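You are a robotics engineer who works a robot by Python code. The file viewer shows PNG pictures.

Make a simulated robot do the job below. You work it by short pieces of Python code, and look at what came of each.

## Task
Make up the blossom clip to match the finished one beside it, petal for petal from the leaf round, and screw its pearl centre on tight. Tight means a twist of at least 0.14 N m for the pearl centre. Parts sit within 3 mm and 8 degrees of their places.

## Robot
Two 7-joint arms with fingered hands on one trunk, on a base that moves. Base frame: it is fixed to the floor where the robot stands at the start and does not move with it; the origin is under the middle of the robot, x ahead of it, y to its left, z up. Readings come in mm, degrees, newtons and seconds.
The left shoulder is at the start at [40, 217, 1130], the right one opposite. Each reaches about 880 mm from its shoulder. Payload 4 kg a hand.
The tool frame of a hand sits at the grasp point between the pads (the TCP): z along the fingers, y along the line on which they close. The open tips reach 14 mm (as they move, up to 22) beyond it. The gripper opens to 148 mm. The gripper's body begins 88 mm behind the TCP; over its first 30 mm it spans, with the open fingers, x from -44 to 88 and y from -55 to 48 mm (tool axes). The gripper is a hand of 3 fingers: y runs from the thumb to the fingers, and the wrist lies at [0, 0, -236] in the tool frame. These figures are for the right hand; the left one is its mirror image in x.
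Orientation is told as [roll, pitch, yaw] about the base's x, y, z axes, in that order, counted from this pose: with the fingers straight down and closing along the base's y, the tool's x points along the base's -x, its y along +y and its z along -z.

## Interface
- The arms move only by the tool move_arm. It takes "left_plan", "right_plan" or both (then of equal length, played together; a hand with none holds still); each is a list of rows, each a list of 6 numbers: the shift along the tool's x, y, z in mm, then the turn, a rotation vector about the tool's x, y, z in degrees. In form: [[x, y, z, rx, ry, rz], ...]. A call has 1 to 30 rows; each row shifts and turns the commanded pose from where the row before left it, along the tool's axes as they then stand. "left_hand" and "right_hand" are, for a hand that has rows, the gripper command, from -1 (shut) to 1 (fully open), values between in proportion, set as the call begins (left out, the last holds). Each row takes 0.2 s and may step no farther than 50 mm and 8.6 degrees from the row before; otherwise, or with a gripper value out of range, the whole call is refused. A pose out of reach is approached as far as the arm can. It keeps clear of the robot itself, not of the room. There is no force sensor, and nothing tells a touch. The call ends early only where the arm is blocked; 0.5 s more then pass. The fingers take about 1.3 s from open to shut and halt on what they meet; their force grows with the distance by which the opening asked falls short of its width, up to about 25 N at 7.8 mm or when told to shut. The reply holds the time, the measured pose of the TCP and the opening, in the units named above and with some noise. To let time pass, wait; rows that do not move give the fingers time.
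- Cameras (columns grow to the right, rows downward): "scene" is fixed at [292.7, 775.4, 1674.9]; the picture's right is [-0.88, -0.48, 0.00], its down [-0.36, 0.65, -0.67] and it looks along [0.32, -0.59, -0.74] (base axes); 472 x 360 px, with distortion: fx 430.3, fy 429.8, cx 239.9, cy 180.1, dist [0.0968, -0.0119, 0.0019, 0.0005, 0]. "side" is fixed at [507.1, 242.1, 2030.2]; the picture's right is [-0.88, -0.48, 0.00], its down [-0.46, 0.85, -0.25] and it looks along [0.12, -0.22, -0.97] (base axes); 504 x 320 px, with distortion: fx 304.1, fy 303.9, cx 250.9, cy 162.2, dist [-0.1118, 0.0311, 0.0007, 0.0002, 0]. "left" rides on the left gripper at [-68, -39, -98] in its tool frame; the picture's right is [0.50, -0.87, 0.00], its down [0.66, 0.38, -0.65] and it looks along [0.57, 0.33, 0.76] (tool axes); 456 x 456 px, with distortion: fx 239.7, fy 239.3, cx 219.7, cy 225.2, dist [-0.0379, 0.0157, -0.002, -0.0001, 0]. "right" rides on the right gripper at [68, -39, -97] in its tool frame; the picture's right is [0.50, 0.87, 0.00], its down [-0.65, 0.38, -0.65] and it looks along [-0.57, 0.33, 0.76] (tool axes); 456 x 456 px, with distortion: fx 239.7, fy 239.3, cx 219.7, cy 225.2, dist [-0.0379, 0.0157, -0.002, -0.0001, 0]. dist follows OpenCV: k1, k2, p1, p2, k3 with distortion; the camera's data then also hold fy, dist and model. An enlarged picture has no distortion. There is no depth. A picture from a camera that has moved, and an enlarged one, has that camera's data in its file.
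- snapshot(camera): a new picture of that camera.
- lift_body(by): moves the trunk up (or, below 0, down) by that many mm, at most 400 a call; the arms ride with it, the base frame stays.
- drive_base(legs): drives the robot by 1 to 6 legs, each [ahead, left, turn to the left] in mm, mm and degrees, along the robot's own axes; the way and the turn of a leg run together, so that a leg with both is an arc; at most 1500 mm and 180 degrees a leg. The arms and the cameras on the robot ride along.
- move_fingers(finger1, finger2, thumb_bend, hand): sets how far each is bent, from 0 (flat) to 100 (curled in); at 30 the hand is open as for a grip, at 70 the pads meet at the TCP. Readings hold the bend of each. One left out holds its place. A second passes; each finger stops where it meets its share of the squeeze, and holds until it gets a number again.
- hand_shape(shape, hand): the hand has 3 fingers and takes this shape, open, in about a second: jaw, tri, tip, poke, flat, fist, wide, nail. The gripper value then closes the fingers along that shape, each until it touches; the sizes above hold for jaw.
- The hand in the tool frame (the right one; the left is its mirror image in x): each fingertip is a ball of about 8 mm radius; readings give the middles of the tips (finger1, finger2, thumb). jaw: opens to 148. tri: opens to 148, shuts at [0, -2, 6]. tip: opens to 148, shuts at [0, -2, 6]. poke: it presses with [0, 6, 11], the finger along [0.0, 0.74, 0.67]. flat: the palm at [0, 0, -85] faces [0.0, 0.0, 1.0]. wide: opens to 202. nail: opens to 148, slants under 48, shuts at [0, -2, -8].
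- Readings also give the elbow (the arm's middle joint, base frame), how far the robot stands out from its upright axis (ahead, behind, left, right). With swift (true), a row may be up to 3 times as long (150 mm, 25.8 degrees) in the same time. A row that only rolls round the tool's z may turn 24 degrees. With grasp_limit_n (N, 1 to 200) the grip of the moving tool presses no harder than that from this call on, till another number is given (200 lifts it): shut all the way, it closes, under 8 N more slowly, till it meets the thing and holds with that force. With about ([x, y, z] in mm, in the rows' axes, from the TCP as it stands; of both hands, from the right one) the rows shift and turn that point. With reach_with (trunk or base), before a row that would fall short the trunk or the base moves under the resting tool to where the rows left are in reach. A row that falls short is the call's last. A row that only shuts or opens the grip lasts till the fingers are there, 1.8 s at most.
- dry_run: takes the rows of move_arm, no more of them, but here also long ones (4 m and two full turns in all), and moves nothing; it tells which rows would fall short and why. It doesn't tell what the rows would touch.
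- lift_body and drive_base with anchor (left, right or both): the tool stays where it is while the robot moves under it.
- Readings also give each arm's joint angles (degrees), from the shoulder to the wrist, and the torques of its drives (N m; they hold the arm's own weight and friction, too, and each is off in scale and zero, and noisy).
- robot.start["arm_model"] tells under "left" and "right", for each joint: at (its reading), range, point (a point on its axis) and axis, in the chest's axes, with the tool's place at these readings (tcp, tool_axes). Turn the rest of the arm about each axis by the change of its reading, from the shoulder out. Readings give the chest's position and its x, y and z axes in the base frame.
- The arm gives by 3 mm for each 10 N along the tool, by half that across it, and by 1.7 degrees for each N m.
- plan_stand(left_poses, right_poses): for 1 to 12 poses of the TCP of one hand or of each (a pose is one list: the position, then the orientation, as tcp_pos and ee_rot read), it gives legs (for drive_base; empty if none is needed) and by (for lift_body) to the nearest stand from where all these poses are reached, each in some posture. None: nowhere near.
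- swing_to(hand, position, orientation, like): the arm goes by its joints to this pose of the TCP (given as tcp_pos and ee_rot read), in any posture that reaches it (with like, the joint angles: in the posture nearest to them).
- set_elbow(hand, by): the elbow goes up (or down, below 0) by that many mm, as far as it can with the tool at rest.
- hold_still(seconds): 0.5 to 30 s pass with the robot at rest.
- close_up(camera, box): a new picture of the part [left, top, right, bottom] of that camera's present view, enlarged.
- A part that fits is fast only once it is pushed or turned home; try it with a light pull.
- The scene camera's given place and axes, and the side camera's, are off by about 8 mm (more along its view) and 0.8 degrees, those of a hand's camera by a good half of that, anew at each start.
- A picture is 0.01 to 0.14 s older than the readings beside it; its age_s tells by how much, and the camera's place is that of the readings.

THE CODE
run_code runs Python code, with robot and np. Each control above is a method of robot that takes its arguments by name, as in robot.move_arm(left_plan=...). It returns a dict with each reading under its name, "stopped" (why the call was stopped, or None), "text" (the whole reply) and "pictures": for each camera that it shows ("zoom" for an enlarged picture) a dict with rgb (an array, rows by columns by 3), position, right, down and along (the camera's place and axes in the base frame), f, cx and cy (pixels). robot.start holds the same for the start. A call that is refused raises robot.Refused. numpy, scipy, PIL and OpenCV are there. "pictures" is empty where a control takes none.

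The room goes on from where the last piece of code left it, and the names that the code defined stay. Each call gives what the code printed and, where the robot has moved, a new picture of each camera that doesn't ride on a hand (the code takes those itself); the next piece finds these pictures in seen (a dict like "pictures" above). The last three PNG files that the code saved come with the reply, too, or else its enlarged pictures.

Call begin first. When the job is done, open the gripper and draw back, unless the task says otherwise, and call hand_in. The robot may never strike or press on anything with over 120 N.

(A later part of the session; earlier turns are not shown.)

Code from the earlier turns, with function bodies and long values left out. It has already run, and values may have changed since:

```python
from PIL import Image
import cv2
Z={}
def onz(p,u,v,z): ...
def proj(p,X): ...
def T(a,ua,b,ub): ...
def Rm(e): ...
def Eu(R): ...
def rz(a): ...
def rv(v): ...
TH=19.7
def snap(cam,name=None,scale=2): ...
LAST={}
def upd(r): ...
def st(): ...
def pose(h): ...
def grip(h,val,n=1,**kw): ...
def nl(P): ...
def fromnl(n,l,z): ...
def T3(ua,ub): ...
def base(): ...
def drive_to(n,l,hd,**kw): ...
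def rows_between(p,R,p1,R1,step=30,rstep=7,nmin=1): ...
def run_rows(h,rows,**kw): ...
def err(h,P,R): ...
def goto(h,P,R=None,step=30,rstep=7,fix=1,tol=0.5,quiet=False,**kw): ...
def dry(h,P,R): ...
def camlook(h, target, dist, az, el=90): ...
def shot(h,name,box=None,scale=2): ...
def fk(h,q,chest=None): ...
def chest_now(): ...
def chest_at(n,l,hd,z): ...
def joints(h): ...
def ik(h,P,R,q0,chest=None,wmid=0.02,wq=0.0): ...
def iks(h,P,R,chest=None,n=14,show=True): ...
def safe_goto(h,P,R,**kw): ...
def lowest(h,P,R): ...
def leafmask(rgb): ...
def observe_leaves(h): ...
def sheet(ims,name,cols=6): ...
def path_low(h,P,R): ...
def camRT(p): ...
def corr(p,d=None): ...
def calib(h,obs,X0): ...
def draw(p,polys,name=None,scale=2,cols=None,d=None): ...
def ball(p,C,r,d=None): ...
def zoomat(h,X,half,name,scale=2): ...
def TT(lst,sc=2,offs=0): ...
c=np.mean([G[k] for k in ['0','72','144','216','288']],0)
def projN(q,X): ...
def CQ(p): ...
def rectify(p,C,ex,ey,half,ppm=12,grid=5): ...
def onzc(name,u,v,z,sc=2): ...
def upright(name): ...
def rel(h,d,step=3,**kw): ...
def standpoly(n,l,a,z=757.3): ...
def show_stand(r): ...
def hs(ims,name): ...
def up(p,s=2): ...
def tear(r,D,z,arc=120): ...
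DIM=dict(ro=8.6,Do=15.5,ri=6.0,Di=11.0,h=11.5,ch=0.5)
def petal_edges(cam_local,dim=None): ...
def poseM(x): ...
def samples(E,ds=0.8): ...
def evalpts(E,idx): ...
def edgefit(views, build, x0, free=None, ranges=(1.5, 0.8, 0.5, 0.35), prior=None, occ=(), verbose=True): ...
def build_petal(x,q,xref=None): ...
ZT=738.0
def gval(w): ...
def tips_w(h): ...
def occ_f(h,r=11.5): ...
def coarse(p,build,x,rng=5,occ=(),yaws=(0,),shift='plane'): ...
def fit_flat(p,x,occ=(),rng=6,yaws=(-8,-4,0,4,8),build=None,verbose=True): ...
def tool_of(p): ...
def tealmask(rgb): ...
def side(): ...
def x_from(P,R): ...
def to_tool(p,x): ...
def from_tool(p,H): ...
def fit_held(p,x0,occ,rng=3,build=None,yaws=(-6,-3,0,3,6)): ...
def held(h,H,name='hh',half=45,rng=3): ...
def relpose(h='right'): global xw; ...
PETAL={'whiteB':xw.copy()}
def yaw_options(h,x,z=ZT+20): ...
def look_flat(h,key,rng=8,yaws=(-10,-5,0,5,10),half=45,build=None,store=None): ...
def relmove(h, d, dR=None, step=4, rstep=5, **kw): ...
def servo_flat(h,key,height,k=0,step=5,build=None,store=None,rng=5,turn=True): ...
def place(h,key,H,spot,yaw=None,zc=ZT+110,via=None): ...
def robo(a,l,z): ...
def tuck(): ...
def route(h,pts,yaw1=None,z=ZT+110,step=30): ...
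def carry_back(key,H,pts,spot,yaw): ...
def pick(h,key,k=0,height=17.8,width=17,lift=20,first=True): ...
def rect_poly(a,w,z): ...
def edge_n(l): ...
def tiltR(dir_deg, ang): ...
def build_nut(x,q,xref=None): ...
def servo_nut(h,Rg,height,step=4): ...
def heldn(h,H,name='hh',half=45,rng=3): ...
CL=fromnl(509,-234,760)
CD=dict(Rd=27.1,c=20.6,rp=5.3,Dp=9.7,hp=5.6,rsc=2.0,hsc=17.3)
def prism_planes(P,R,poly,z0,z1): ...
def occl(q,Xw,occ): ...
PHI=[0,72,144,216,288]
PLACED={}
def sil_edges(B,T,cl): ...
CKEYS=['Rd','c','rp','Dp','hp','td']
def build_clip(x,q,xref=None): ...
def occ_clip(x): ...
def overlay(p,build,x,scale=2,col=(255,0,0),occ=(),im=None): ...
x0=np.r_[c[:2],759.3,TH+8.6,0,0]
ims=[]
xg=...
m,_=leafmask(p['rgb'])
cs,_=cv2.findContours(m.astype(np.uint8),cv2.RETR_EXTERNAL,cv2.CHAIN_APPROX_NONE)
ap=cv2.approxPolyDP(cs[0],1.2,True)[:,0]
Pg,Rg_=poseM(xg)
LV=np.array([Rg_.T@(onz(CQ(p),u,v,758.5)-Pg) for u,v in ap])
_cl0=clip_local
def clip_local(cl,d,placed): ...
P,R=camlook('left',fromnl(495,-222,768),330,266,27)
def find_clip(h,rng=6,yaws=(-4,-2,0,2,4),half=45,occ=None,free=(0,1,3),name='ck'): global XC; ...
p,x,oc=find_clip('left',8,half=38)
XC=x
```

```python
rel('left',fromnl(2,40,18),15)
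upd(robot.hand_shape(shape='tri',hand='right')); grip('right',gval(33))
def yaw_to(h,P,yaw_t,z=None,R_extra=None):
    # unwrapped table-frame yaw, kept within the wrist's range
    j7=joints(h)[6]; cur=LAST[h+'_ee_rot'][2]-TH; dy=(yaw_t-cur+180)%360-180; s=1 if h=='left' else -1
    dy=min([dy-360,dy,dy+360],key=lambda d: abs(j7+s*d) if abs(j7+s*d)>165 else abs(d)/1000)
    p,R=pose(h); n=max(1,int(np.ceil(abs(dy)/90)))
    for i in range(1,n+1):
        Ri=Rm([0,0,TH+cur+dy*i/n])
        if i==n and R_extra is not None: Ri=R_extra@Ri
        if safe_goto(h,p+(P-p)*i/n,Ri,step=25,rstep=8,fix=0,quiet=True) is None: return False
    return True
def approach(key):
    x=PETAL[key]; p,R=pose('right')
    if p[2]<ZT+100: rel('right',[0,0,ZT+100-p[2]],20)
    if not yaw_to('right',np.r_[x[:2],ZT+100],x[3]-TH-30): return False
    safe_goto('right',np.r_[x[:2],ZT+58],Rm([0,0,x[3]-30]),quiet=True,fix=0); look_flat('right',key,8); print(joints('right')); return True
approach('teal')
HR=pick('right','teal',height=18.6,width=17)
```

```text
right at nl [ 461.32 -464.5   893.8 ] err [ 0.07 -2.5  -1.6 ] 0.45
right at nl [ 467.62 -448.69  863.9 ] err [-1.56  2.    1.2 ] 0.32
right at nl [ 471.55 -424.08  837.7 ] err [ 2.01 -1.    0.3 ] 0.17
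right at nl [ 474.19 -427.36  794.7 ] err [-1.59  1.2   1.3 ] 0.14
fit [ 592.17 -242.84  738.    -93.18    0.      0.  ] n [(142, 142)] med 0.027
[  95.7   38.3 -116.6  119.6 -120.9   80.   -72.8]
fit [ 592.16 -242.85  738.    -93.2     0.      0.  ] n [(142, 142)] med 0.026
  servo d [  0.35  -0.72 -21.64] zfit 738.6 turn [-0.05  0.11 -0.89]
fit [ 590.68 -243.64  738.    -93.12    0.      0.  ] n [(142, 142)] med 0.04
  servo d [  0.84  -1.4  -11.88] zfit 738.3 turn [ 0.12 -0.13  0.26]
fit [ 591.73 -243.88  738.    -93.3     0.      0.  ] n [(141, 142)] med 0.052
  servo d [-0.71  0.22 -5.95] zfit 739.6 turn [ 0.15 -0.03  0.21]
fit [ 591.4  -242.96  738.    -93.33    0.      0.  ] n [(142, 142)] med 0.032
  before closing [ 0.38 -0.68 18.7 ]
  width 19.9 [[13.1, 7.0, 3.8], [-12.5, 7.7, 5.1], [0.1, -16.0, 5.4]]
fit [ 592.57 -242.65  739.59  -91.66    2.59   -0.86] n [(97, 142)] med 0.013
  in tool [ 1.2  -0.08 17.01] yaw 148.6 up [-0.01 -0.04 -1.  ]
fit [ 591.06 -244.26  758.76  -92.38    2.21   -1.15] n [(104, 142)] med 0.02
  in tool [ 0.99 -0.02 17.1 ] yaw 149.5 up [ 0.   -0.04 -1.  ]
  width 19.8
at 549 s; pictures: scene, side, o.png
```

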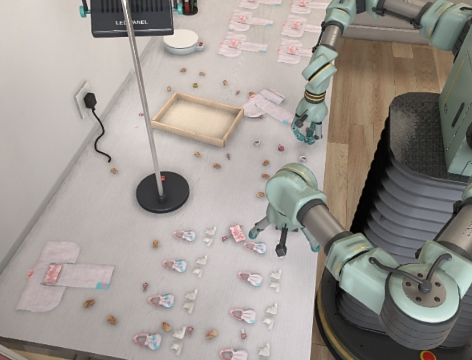

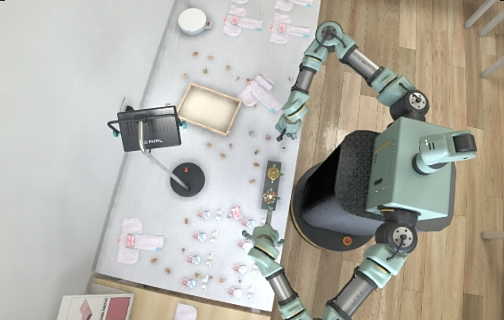

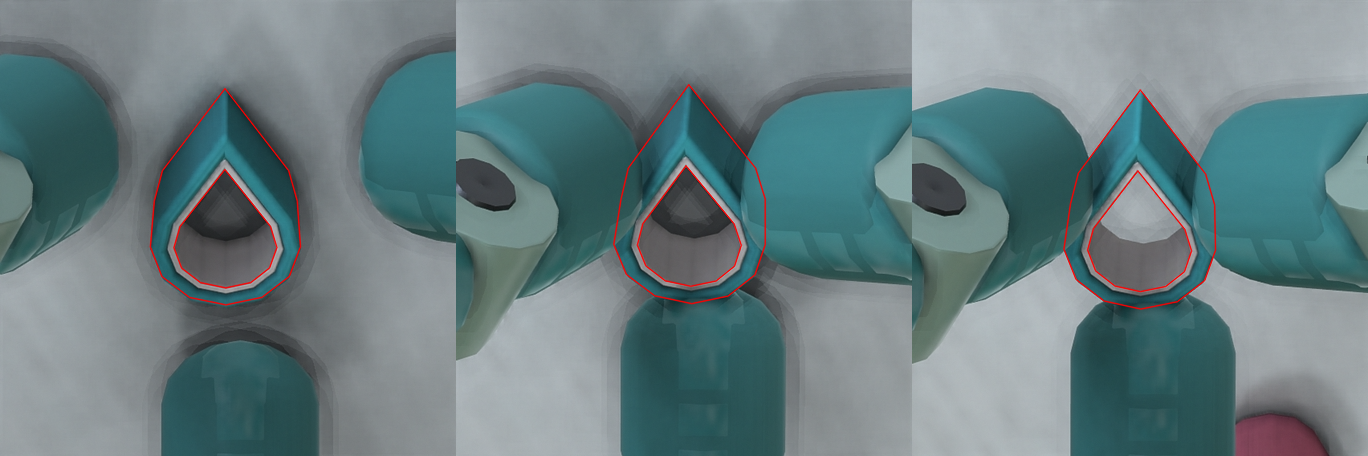

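```python
def petal_target(xc,phi,z0,al,dx=0,dy=0,roll=0):
    P,R=poseM(xc); return P+R@rz(phi)@np.array([CD['c']+dx,dy,z0]),R@rz(phi)@rv([0,al,0])@rv([roll,0,0])
def tool_for(T,H):
    Rt=T[1]@H[1].T; return T[0]-Rt@H[0],Rt
def rel_in_clip(xp,xc,phi):
    P,R=poseM(xp); Pc,Rc=poseM(xc); Rk=Rc@rz(phi); x=x_from(Rk.T@(P-Pc)-[CD['c'],0,0],Rk.T@R); return x
def occ_petal(x,m=0.5):
    P,R=poseM(x); return [prism_planes(P,R,tear(DIM['ro'],DIM['Do'],0),0,DIM['h'])+(m,)]
def occ_hand(h,p):
    Pt,R=tool_of(p); out=[]
    for t in np.array(LAST[h+'_fingertips']):
        u=np.array([t[0],t[1],0]); u/=np.linalg.norm(u); ax=u*0.8+np.array([0,0,-0.6]); ax2=u*0.45+np.array([0,0,-0.89])
        for s in(0,4,8,12,16,20): out.append((Pt+R@(t+ax*s+u*3+[0,0,1.5]),11.5))
        for s in(6,12,18,24,30,38): out.append((Pt+R@(t+ax*22+ax2*s+u*3),12))
    return out
def measure(h,phi,H,rngc=3):
    global XC
    P,R=pose(h); pp=zoomat(h,P+R@np.array([0,0,12.]),42,'mp',0)
    x0=from_tool(pp,H); oc=occ_f(h,10.5); xp=coarse(pp,build_petal,x0,1.5,oc,(-3,0,3),shift='ray')
    xp=edgefit([pp],build_petal,xp,occ=oc,ranges=(0.5,0.35,0.25,0.25),verbose=False); H=to_tool(pp,xp)
    pc=zoomat(h,XC[:3]+[0,0,4],64,'mc',0); oc0=occ_hand(h,pc)+occ_petal(xp)
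    xc=coarse(pc,build_clip,XC,rngc,oc0+occ_clip(XC),(-1.5,0,1.5),shift='ray'); oc=oc0+occ_clip(xc)
    xc=edgefit([pc],build_clip,xc,free=[0,1,2,3],occ=oc,ranges=(.8,.5,.35,.3),verbose=False)
    r=rel_in_clip(xp,xc,phi); print('  petal rel',r,'H',H[0],'clip',nl(xc[:3]),(xc[3]-TH).round(1),'w',LAST[h+'_gripper_width'])
    XC=np.r_[xc[:2],759.3*.5+xc[2]*.5,xc[3:]]
    im=overlay(pc,build_clip,xc,2,occ=oc); im=overlay(pc,build_petal,xp,2,col=(255,255,0),im=im)
    return dict(H=H,xp=xp,xc=xc,rel=r,p=pp,im=im,imp=overlay(pp,build_petal,xp,1))
def step_to(h,M,phi,z0,al,dx=0,dy=0,roll=0,step=3,gain=1,turn=True):
    T=petal_target(M['xc'],phi,z0,al,dx,dy,roll); Pt,Rt=tool_of(M['p']); P1,R1=tool_for(T,M['H'])
    if not turn: R1=Rt; P1=T[0]-Rt@M['H'][0]
    relmove(h,(P1-Pt)*gain,R1@Rt.T,step,3)
def to_hover(phi,H,al,z0=28):
    p,R=pose('right'); rel('right',[0,0,830-p[2]],15)
    P1,R1=tool_for(petal_target(XC,phi,z0,al),H)
    if not yaw_to('right',np.r_[P1[:2],830],phi-30+XC[3]-TH): return False
    return safe_goto('right',P1,R1,step=8,rstep=4,fix=0,quiet=True) is not None
to_hover(144,HR,12)
M=measure('right',144,HR,5); print(joints('right'))
def watch(X=None,half=38): return np.rot90(up(zoomat('left',XC[:3]+[0,0,10] if X is None else X,half,'w',0),2),2)
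hs([M['im'],watch()],'o.png')
```

```text
right at nl [ 486.13 -219.31  805.9 ] err [ 0.15 -0.49 -2.15] 0.64
  petal rel [ 1.19 -2.14 30.3  -0.05 -1.26 11.31] H [ 0.96 -0.06 16.99] clip [ 507.98 -237.11  758.5 ] -0.7 w 19.0
[  86.3    4.3 -102.9  109.3 -141.8  105.3   46.9]
at 556 s; pictures: scene, side, o.png
```

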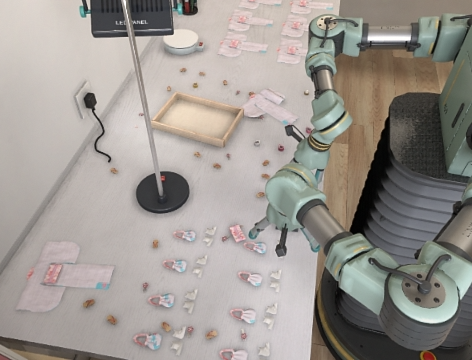

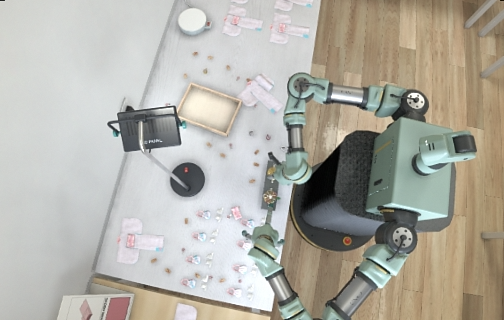

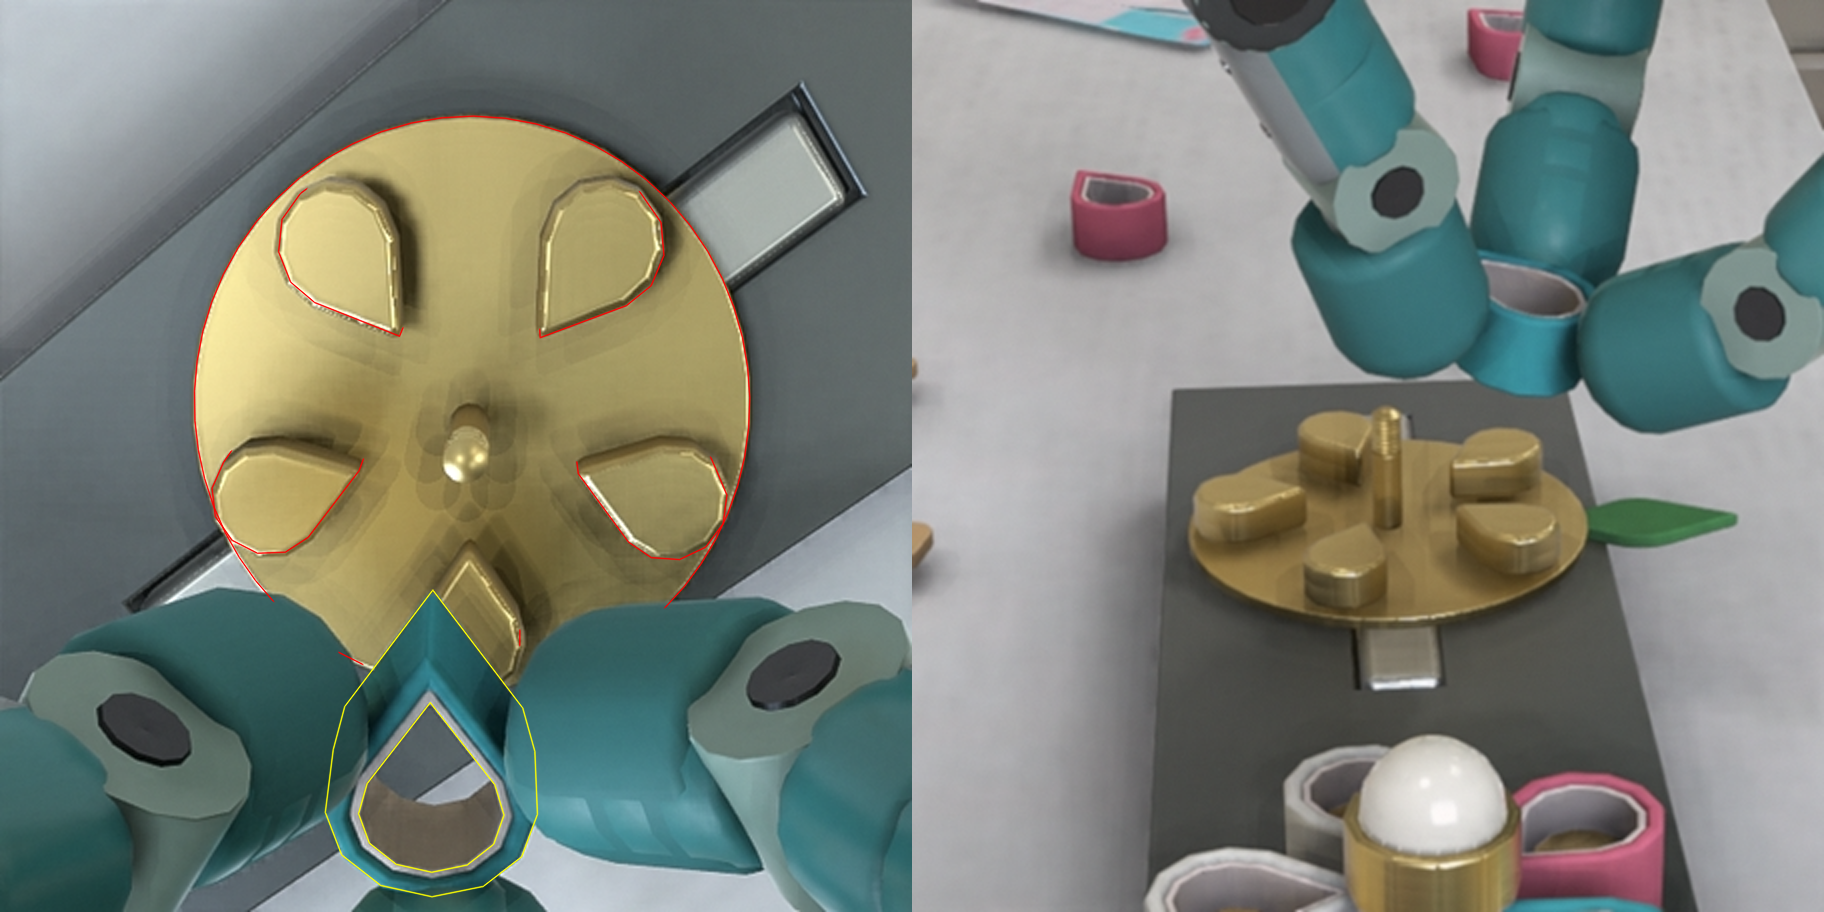

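```python
def settle(phi,M,z0,al,tol=0.3,n=5,dx=0,dy=0,roll=0):
    for i in range(n):
        step_to('right',M,phi,z0,al,dx,dy,roll,turn=(abs(M['rel'][3])>1.2 or abs(M['rel'][4]-roll)>2 or abs(M['rel'][5]-al)>2)); M=measure('right',phi,M['H'])
        if abs(M['rel'][0]-dx)<tol and abs(M['rel'][1]-dy)<tol and abs(M['rel'][2]-z0)<1: break
    return M
M=settle(144,M,15,12,n=1)
M=settle(144,M,8.8,12)
hs([M['im'],watch()],'o.png')
```

```text
petal rel [ 0.35  0.32 14.79  1.75 -3.4  12.13] H [ 1.08 -0.5  16.58] clip [ 506.74 -236.36  758.61] -0.7 w 20.5
  petal rel [-0.34 -0.31  8.67 -0.18  0.11 11.63] H [ 1.08 -0.56 16.54] clip [ 506.57 -236.55  759.1 ] -0.6 w 20.5
  petal rel [-0.51 -0.14  8.62 -0.3   0.17 11.67] H [ 1.06 -0.56 16.58] clip [ 506.53 -236.49  759.18] -0.5 w 20.5
  petal rel [ 1.12  0.04  9.63 -1.72  0.1  11.66] H [ 1.02 -0.54 16.65] clip [ 506.99 -234.62  759.15] 0.8 w 20.5
  petal rel [ 0.25  0.9   9.02 -1.89  2.16 10.91] H [ 0.91 -0.21 17.05] clip [ 507.34 -236.06  758.79] 0.7 w 18.6
  petal rel [-0.05  0.32  8.09  1.27  0.26 12.27] H [ 0.89 -0.21 17.04] clip [ 506.92 -235.76  758.69] -0.6 w 18.6
at 561 s; pictures: scene, side, o.png
```

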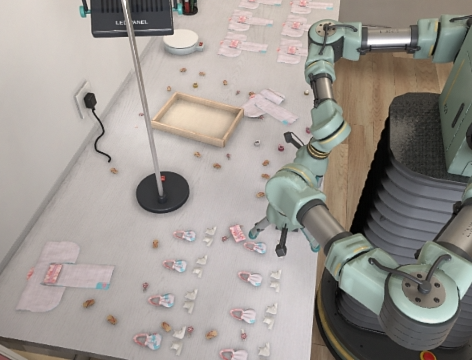

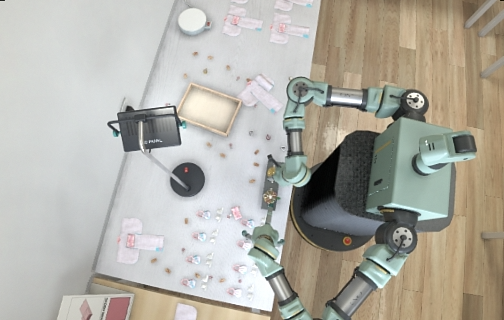

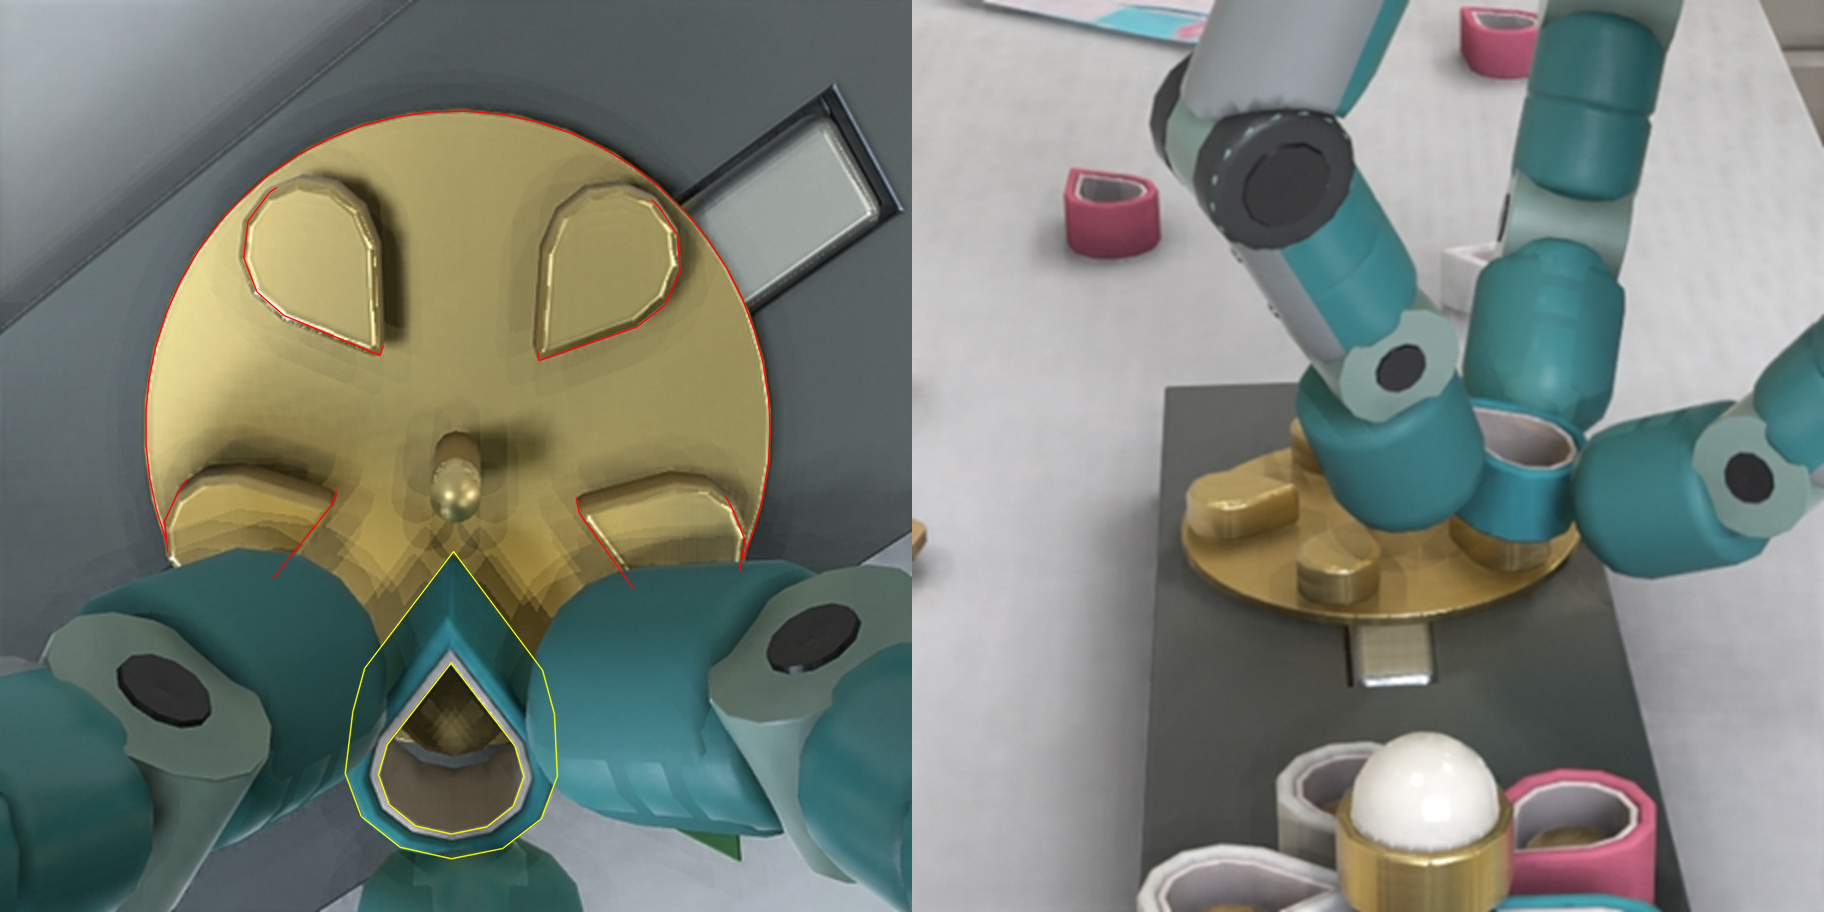

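```python
step_to('right',M,144,3.9,12,step=1.2,turn=False); M=measure('right',144,M['H'])
print(LAST['right_fingertips'],LAST['right_joint torques'])
hs([M['im'],watch()],'o.png')
```

```text
petal rel [-0.01 -0.07  4.01  1.27  0.67 14.72] H [ 1.2  -0.23 16.57] clip [ 507.96 -236.8   758.88] -0.6 w 20.3
[[12.3, 7.4, 3.4], [-13.8, 8.2, 4.7], [0.1, -16.0, 5.4]] [16.84, -0.45, 4.1, 2.04, -0.46, -0.05, 0.14]
at 562 s; pictures: scene, side, o.png
```

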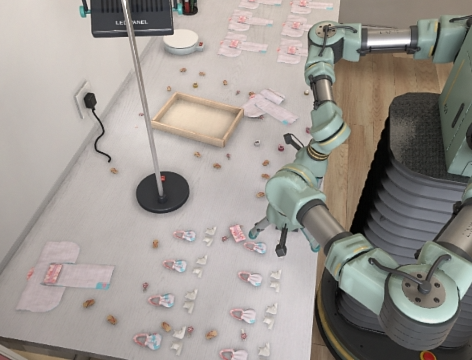

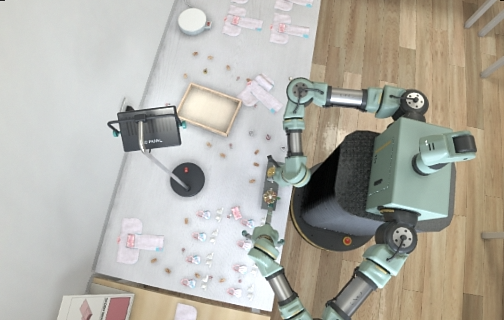

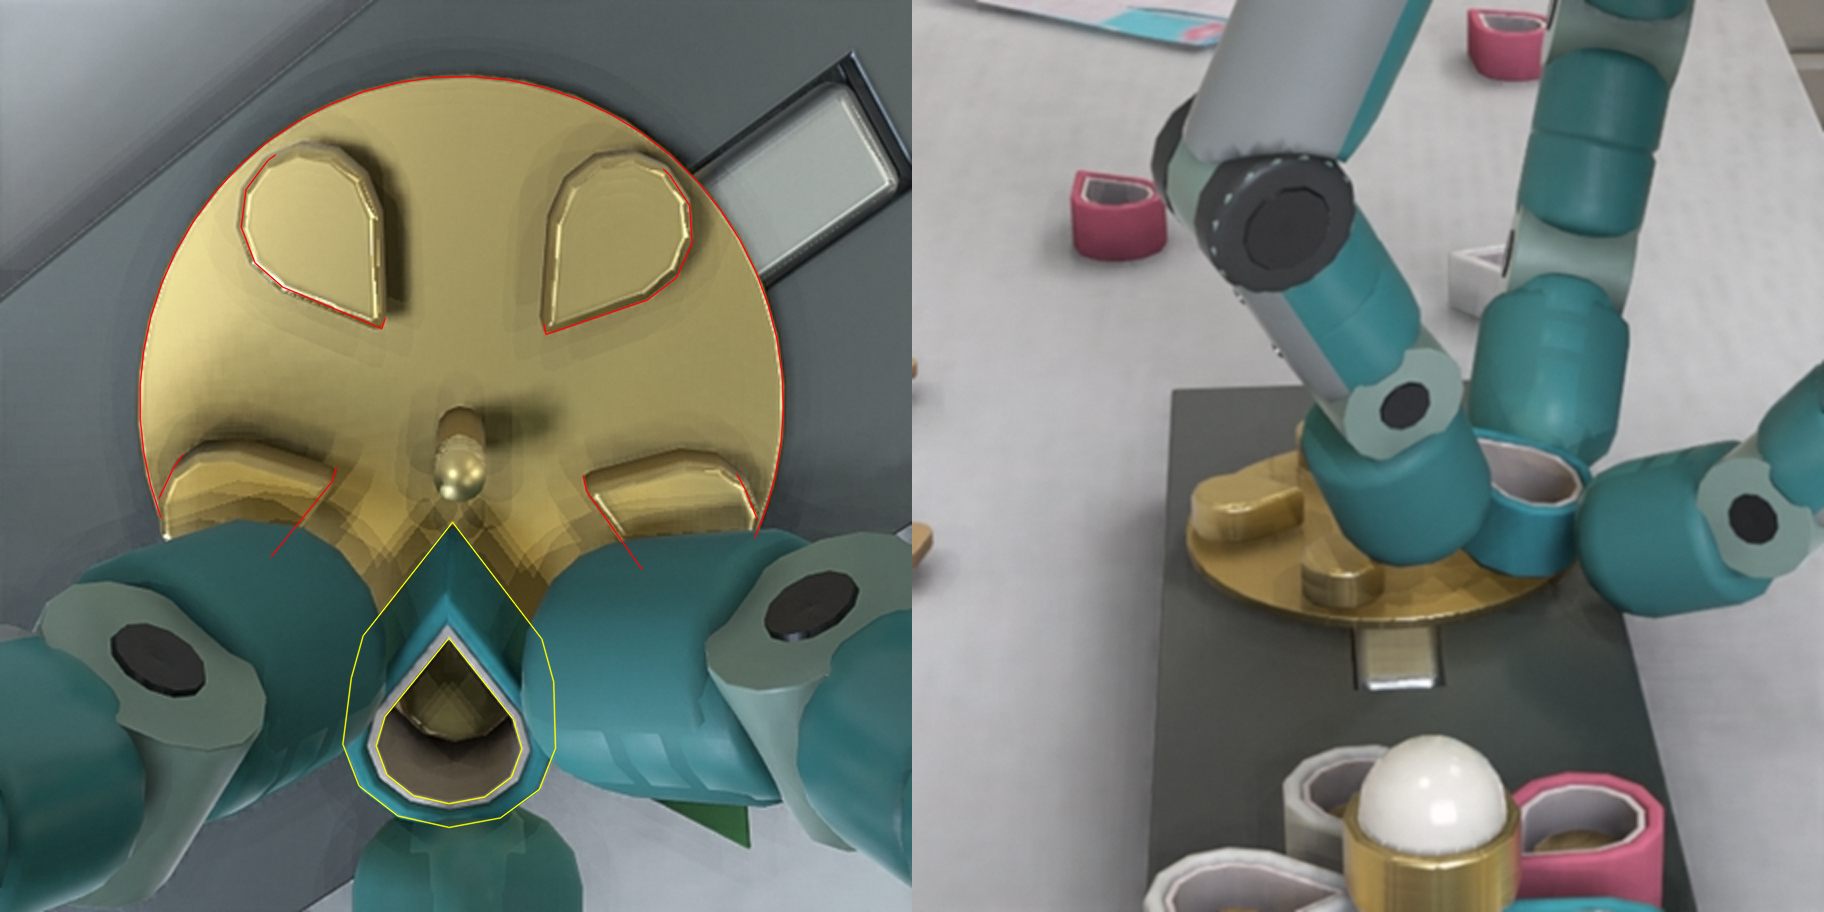

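```python
CYAW=XC[3]
def check_placed(h,phi,register=True):
    global XC
    pc=zoomat(h,XC[:3]+[0,0,4],60,'mc',0); xp0=x_from(*petal_target(XC,phi,0,0)); oc0=occ_hand(h,pc)
    xc=coarse(pc,build_clip,XC,3,oc0+occ_clip(XC)+occ_petal(xp0),(0,),shift='ray'); xp0=x_from(*petal_target(xc,phi,0,0)); oc=oc0+occ_clip(xc)+occ_petal(xp0)
    xc=edgefit([pc],build_clip,xc,free=[0,1,2,3],occ=oc,ranges=(.8,.5,.35,.3),verbose=False)
    xp0=x_from(*petal_target(xc,phi,0,0)); pp=zoomat(h,xp0[:3]+[0,0,5],40,'mp',0); o2=oc0+[o for o in occ_clip(xc) if not isinstance(o[0],str)]
    xp=coarse(pp,build_petal,xp0,1.5,o2,(-4,-2,0,2,4)); xp=edgefit([pp],build_petal,xp,free=[0,1,3],occ=o2,ranges=(.5,.3),verbose=False)
    xf=edgefit([pp],build_petal,xp,occ=o2,ranges=(.5,.35,.25),verbose=False)
    print('  flat rel',rel_in_clip(xp,xc,phi),'free rel',rel_in_clip(xf,xc,phi),'clip',nl(xc[:3]),(xc[3]-TH).round(1))
    XC=np.r_[xc[:2],759.0,xc[3:]]
    if register:
        P,R=poseM(xp); Pc,Rc=poseM(xc); PLACED[phi]=(Rc.T@(P-Pc),Rc.T@R)
    im=overlay(pc,build_clip,xc,2,occ=oc); return overlay(pc,build_petal,xp,2,col=(255,255,0),im=im)
grip('right',gval(25)); a=watch()
rel('right',[0,0,22],4)
im=check_placed('right',144)
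hs([im,watch()],'o.png')
```

```text
flat rel [-0.06  0.32  0.    0.32  0.    0.  ] free rel [-0.08  0.32  0.03  0.31  0.07 -0.  ] clip [ 507.62 -235.59  760.04] -1.0
at 565 s; pictures: scene, side, o.png
```

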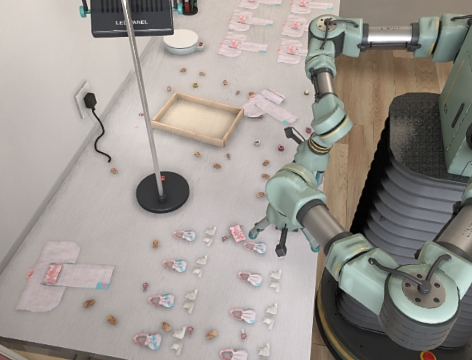

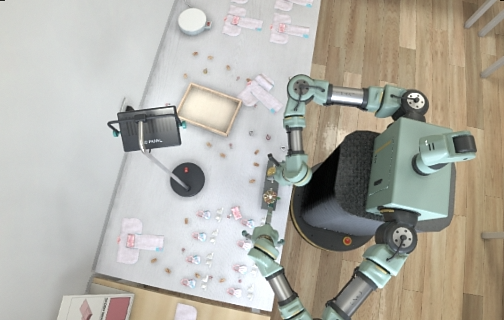

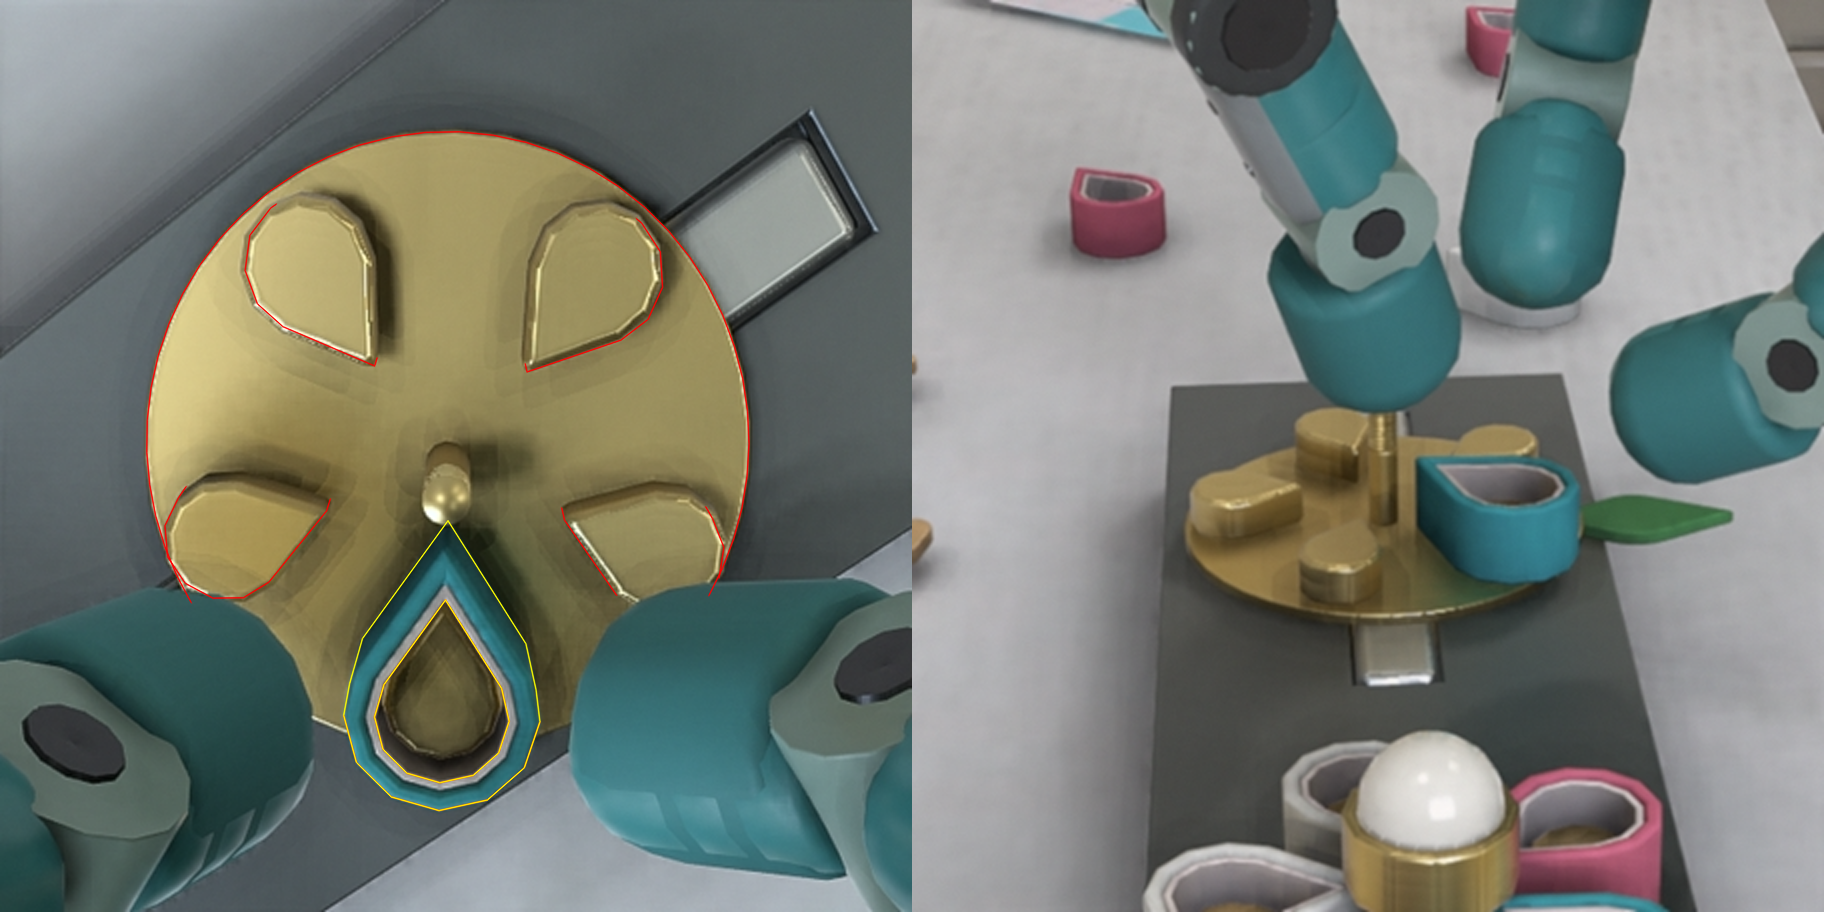

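```python
rel('left',fromnl(2,35,16),15)
rel('right',[0,0,45],15); grip('right',gval(33))
approach('pinkA')
HR=pick('right','pinkA',height=19.5,width=16.5)
```

```text
right at nl [ 546.82 -393.03  796.8 ] err [ 1.89  0.04 -0.8 ] 0.41
fit [ 652.05 -186.94  738.    141.74    0.      0.  ] n [(142, 142)] med 0.02
[  82.9   31.8  -96.7  101.9 -128.2   97.4   35.3]
fit [ 652.05 -186.93  738.    141.74    0.      0.  ] n [(142, 142)] med 0.023
  servo d [  2.68  -1.4  -22.27] zfit 738.1 turn [ 0.25  0.15 -0.25]
fit [ 650.78 -189.27  738.    142.1     0.      0.  ] n [(142, 142)] med 0.031
  servo d [ -0.8    0.54 -12.05] zfit 738.7 turn [-0.16 -0.13  0.44]
fit [ 652.02 -189.18  738.    141.99    0.      0.  ] n [(142, 142)] med 0.025
  servo d [ 0.38 -0.19 -4.64] zfit 738.4 turn [-0.1  -0.19 -0.11]
fit [ 651.34 -186.75  738.    141.85    0.      0.  ] n [(142, 142)] med 0.031
  before closing [ 0.06  0.   19.14]
  width 18.1 [[13.7, 7.9, 5.3], [-12.9, 7.6, 4.2], [0.4, -15.0, 5.1]]
fit [ 651.07 -187.77  738.87  147.7    -3.37   -1.2 ] n [(100, 142)] med 0.015
  in tool [ 1.37  0.79 18.15] yaw 144.3 up [ 0.05  0.04 -1.  ]
fit [ 652.36 -190.39  759.82  147.16   -5.29   -2.47] n [(92, 142)] med 0.017
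  in tool [ 1.12  0.6  18.16] yaw 144.7 up [ 0.09  0.05 -0.99]
  width 18.4
at 578 s; pictures: scene, side, o.png
```

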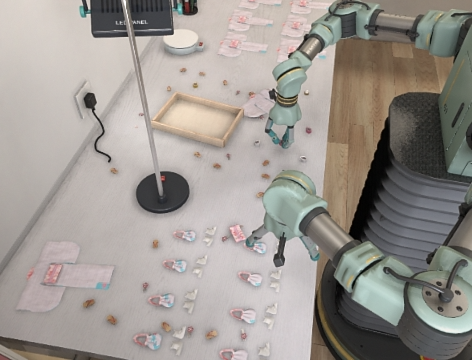

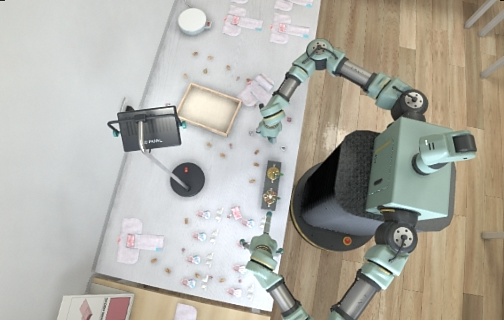

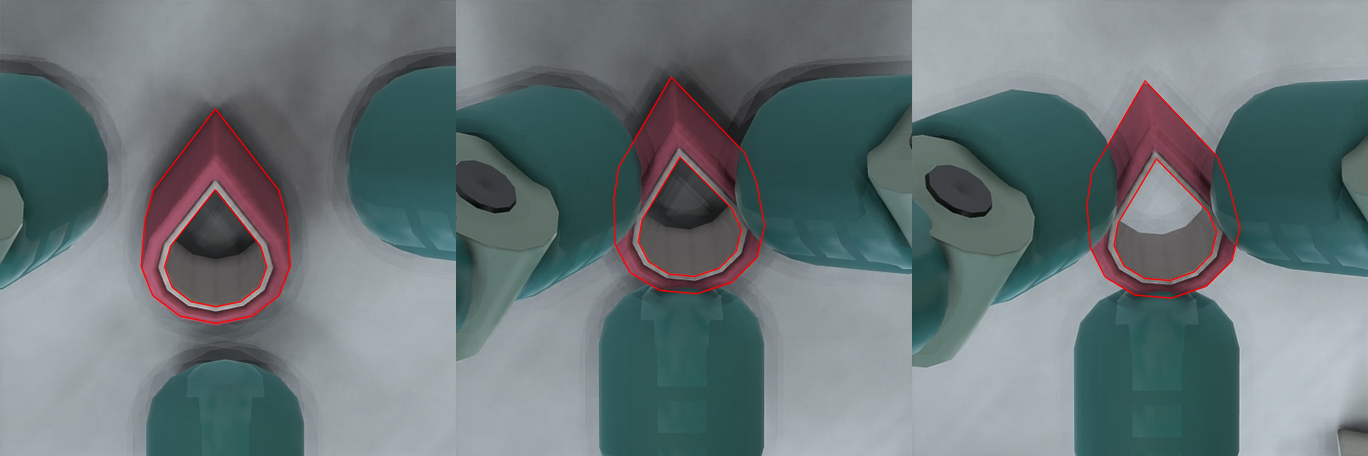

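```python
def inhand_tilt(H): return x_from(np.zeros(3),np.diag([1.,-1,-1])@H[1])[4:6]
def finger_clear(Pt,Rt,xc,h='right'):
    Pc,Rc=poseM(xc); out=[]; pts=[]
    def dense(poly): return np.vstack([np.linspace(a,b,8) for a,b in zip(poly,np.roll(poly,-1,0))])
    for phi in PHI:
        if phi in PLACED:
            Pp,Rp=PLACED[phi]; pts+=[Pp+dense(tear(r,D,DIM['h']))@Rp.T for r,D in[(8.7,15.4),(7.5,13.3),(6.2,11)]]
        else: pts+=[(dense(tear(CD['rp']*s,CD['Dp']*s,CD['hp']))+[CD['c'],0,0])@rz(phi).T for s in(1,.7,.4,.1)]
    pts=np.vstack(pts)
    for t in np.array(LAST[h+'_fingertips']):
        u=np.array([t[0],t[1],0]); u/=np.linalg.norm(u); c_=Rc.T@(Pt+Rt@(t+4*u+[0,0,2.5])-Pc)
        out.append(min(np.linalg.norm(pts-c_,axis=1).min()-9.5,c_[2]-9.5+2.0))
    return np.round(out,1)
def tgt(M,ah,rh):
    r,pch=inhand_tilt(M['H']); return ah+pch,rh+r
def plan_z(M,phi,ah,rh):
    al,ro=tgt(M,ah,rh)
    for z0 in(3,4,5,6):
        P1,R1=tool_for(petal_target(M['xc'],phi,z0,al,0,0,ro),M['H']); print('  z0',z0,'petal tilt',round(al,1),round(ro,1),'finger clearances',finger_clear(P1,R1,M['xc']))
def settle(phi,M,z0,ah,rh,tol=0.33,n=6,dx=0,dy=0):
    for i in range(n):
        al,ro=tgt(M,ah,rh)
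        step_to('right',M,phi,z0,al,dx,dy,ro,turn=(abs(M['rel'][3])>2 or abs(M['rel'][4]-ro)>1.5 or abs(M['rel'][5]-al)>1.5)); M=measure('right',phi,M['H'])
        if abs(M['rel'][0]-dx)<tol and abs(M['rel'][1]-dy)<tol and abs(M['rel'][2]-z0)<1 and abs(M['rel'][3])<3: break
    return M
def to_hover(phi,H,ah,rh,z0=32):
    p,R=pose('right'); rel('right',[0,0,835-p[2]],15); r,pch=inhand_tilt(H)
    P1,R1=tool_for(petal_target(XC,phi,z0,ah+pch,0,0,rh+r),H)
    if not yaw_to('right',np.r_[P1[:2],835],phi-30+XC[3]-TH): return False
    return safe_goto('right',P1,R1,step=8,rstep=4,fix=0,quiet=True) is not None
print(inhand_tilt(HR))
to_hover(72,HR,15,8)
M=measure('right',72,HR,5); print(joints('right')); plan_z(M,72,15,8)
hs([M['im'],watch()],'o.png')
```

```text
[-5.36 -2.33]
right at nl [ 520.55 -210.07  836.5 ] err [-0.26 -2.47 -1.5 ] 0.41
right at nl [ 519.46 -213.72  805.9 ] err [-0.46  1.33  2.17] 0.47
  petal rel [-0.97 -3.99 30.22 -1.16  1.41 11.87] H [ 1.51 -0.5  17.71] clip [ 506.33 -235.48  760.6 ] -0.2 w 19.7
[  81.5   -2.2  -94.6   74.8 -129.9  120.8   87.7]
  z0 3 petal tilt 12.1 1.5 finger clearances [-1.4  0.9 -1.7]
  z0 4 petal tilt 12.1 1.5 finger clearances [-0.5  1.9 -0.7]
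  z0 5 petal tilt 12.1 1.5 finger clearances [0.4 2.9 0.2]
  z0 6 petal tilt 12.1 1.5 finger clearances [1.3 3.9 1.2]
at 583 s; pictures: scene, side, o.png
```

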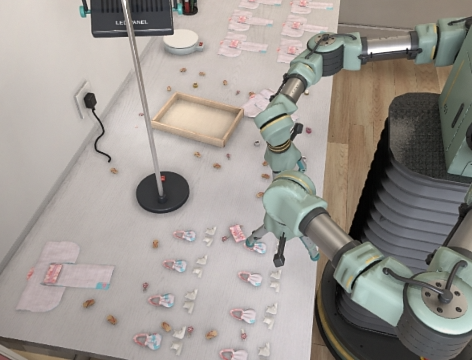

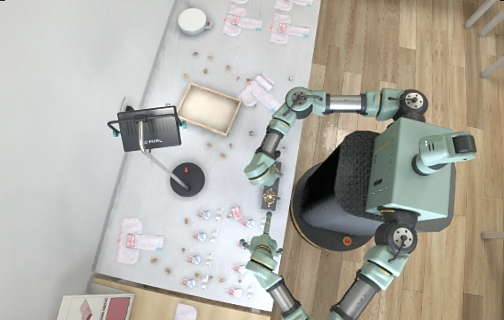

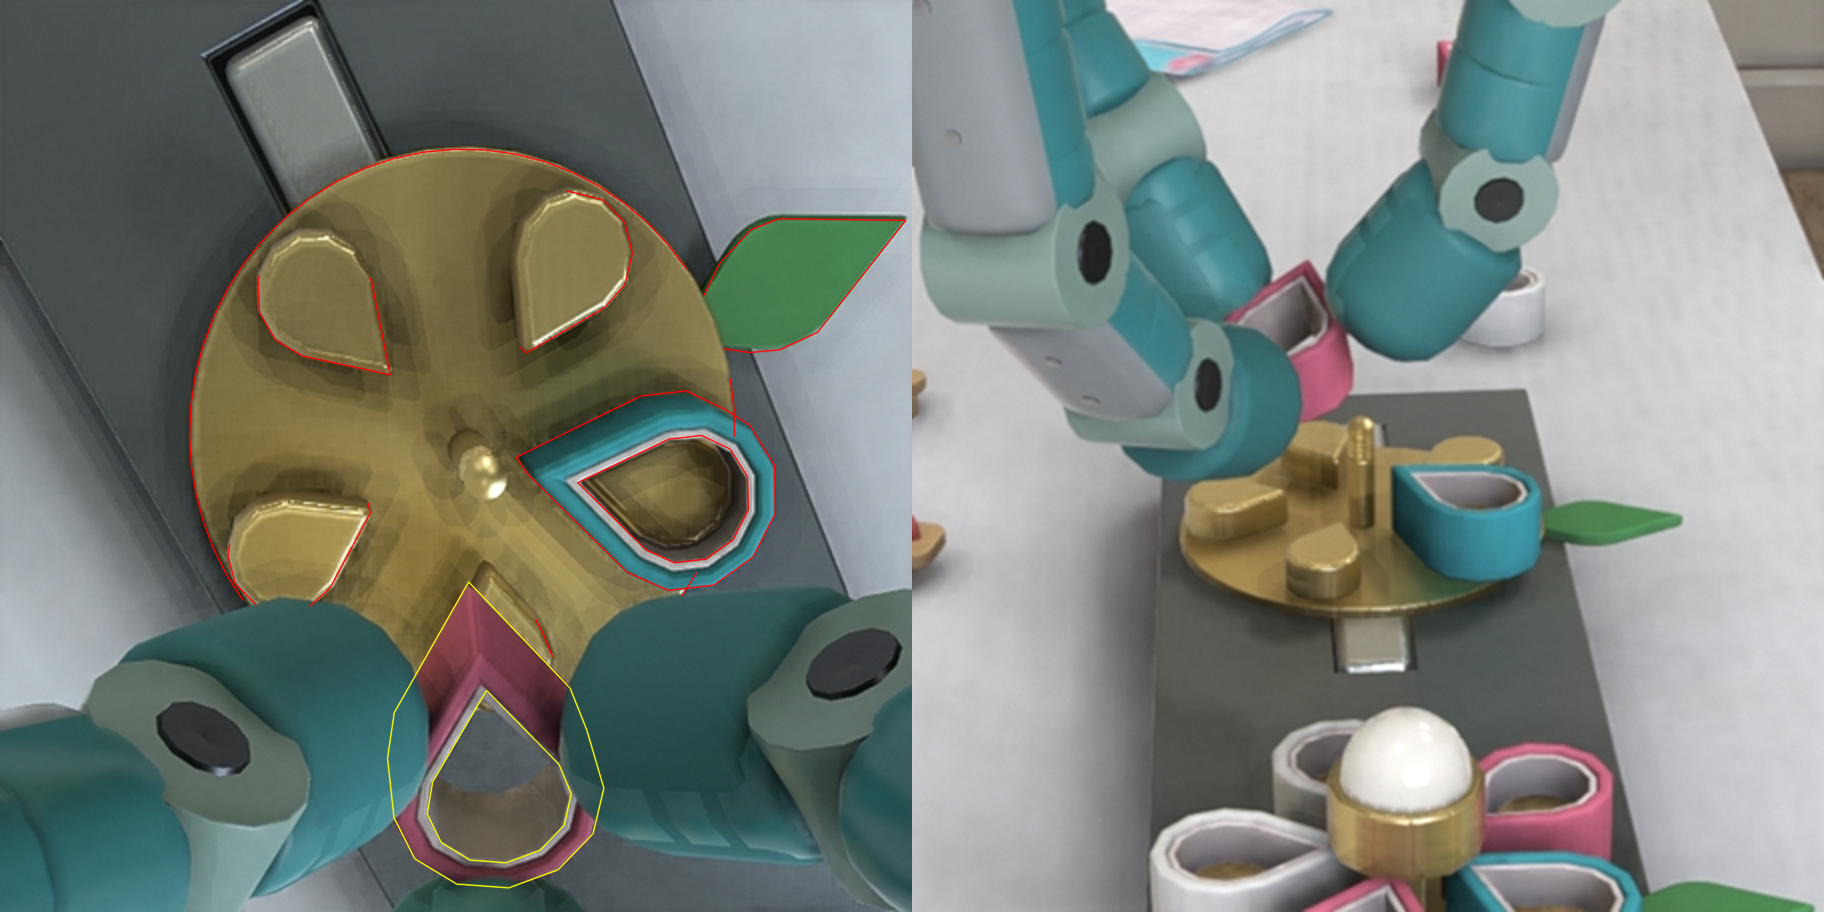

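```python
plan_z(M,72,18,8)
M=settle(72,M,16,18,8,n=1)
M=settle(72,M,9.3,18,8)
print(finger_clear(*tool_of(M['p']),M['xc']))
hs([M['im'],watch()],'o.png')
```

```text
z0 3 petal tilt 15.1 1.5 finger clearances [-0.9 -0.2 -1.2]
  z0 4 petal tilt 15.1 1.5 finger clearances [-0.1  0.8 -0.3]
  z0 5 petal tilt 15.1 1.5 finger clearances [0.8 1.8 0.7]
  z0 6 petal tilt 15.1 1.5 finger clearances [1.7 2.8 1.7]
  petal rel [-0.28 -0.2  15.44  1.44  0.03 13.81] H [ 1.3  -0.86 17.84] clip [ 505.77 -234.77  760.24] -0.0 w 19.5
  petal rel [-0.37  0.45  9.28  1.24 -0.47 13.63] H [ 1.23 -0.91 17.85] clip [ 506.51 -235.22  760.49] -0.2 w 19.5
  petal rel [-0.39  0.44  9.26  0.77 -0.3  13.9 ] H [ 1.21 -0.9  17.83] clip [ 506.51 -235.16  760.52] -0.2 w 19.5
  petal rel [-0.35 -0.74 10.02  0.81 -0.23 13.97] H [ 1.24 -0.92 17.79] clip [ 505.47 -235.34  761.03] -0.1 w 19.5
  petal rel [ 0.11 -0.16  9.66  0.89 -0.11 13.96] H [ 1.25 -0.9  17.76] clip [ 504.98 -234.89  759.47] -0.1 w 19.5
[5.1 6.5 5.5]
at 588 s; pictures: scene, side, o.png
```

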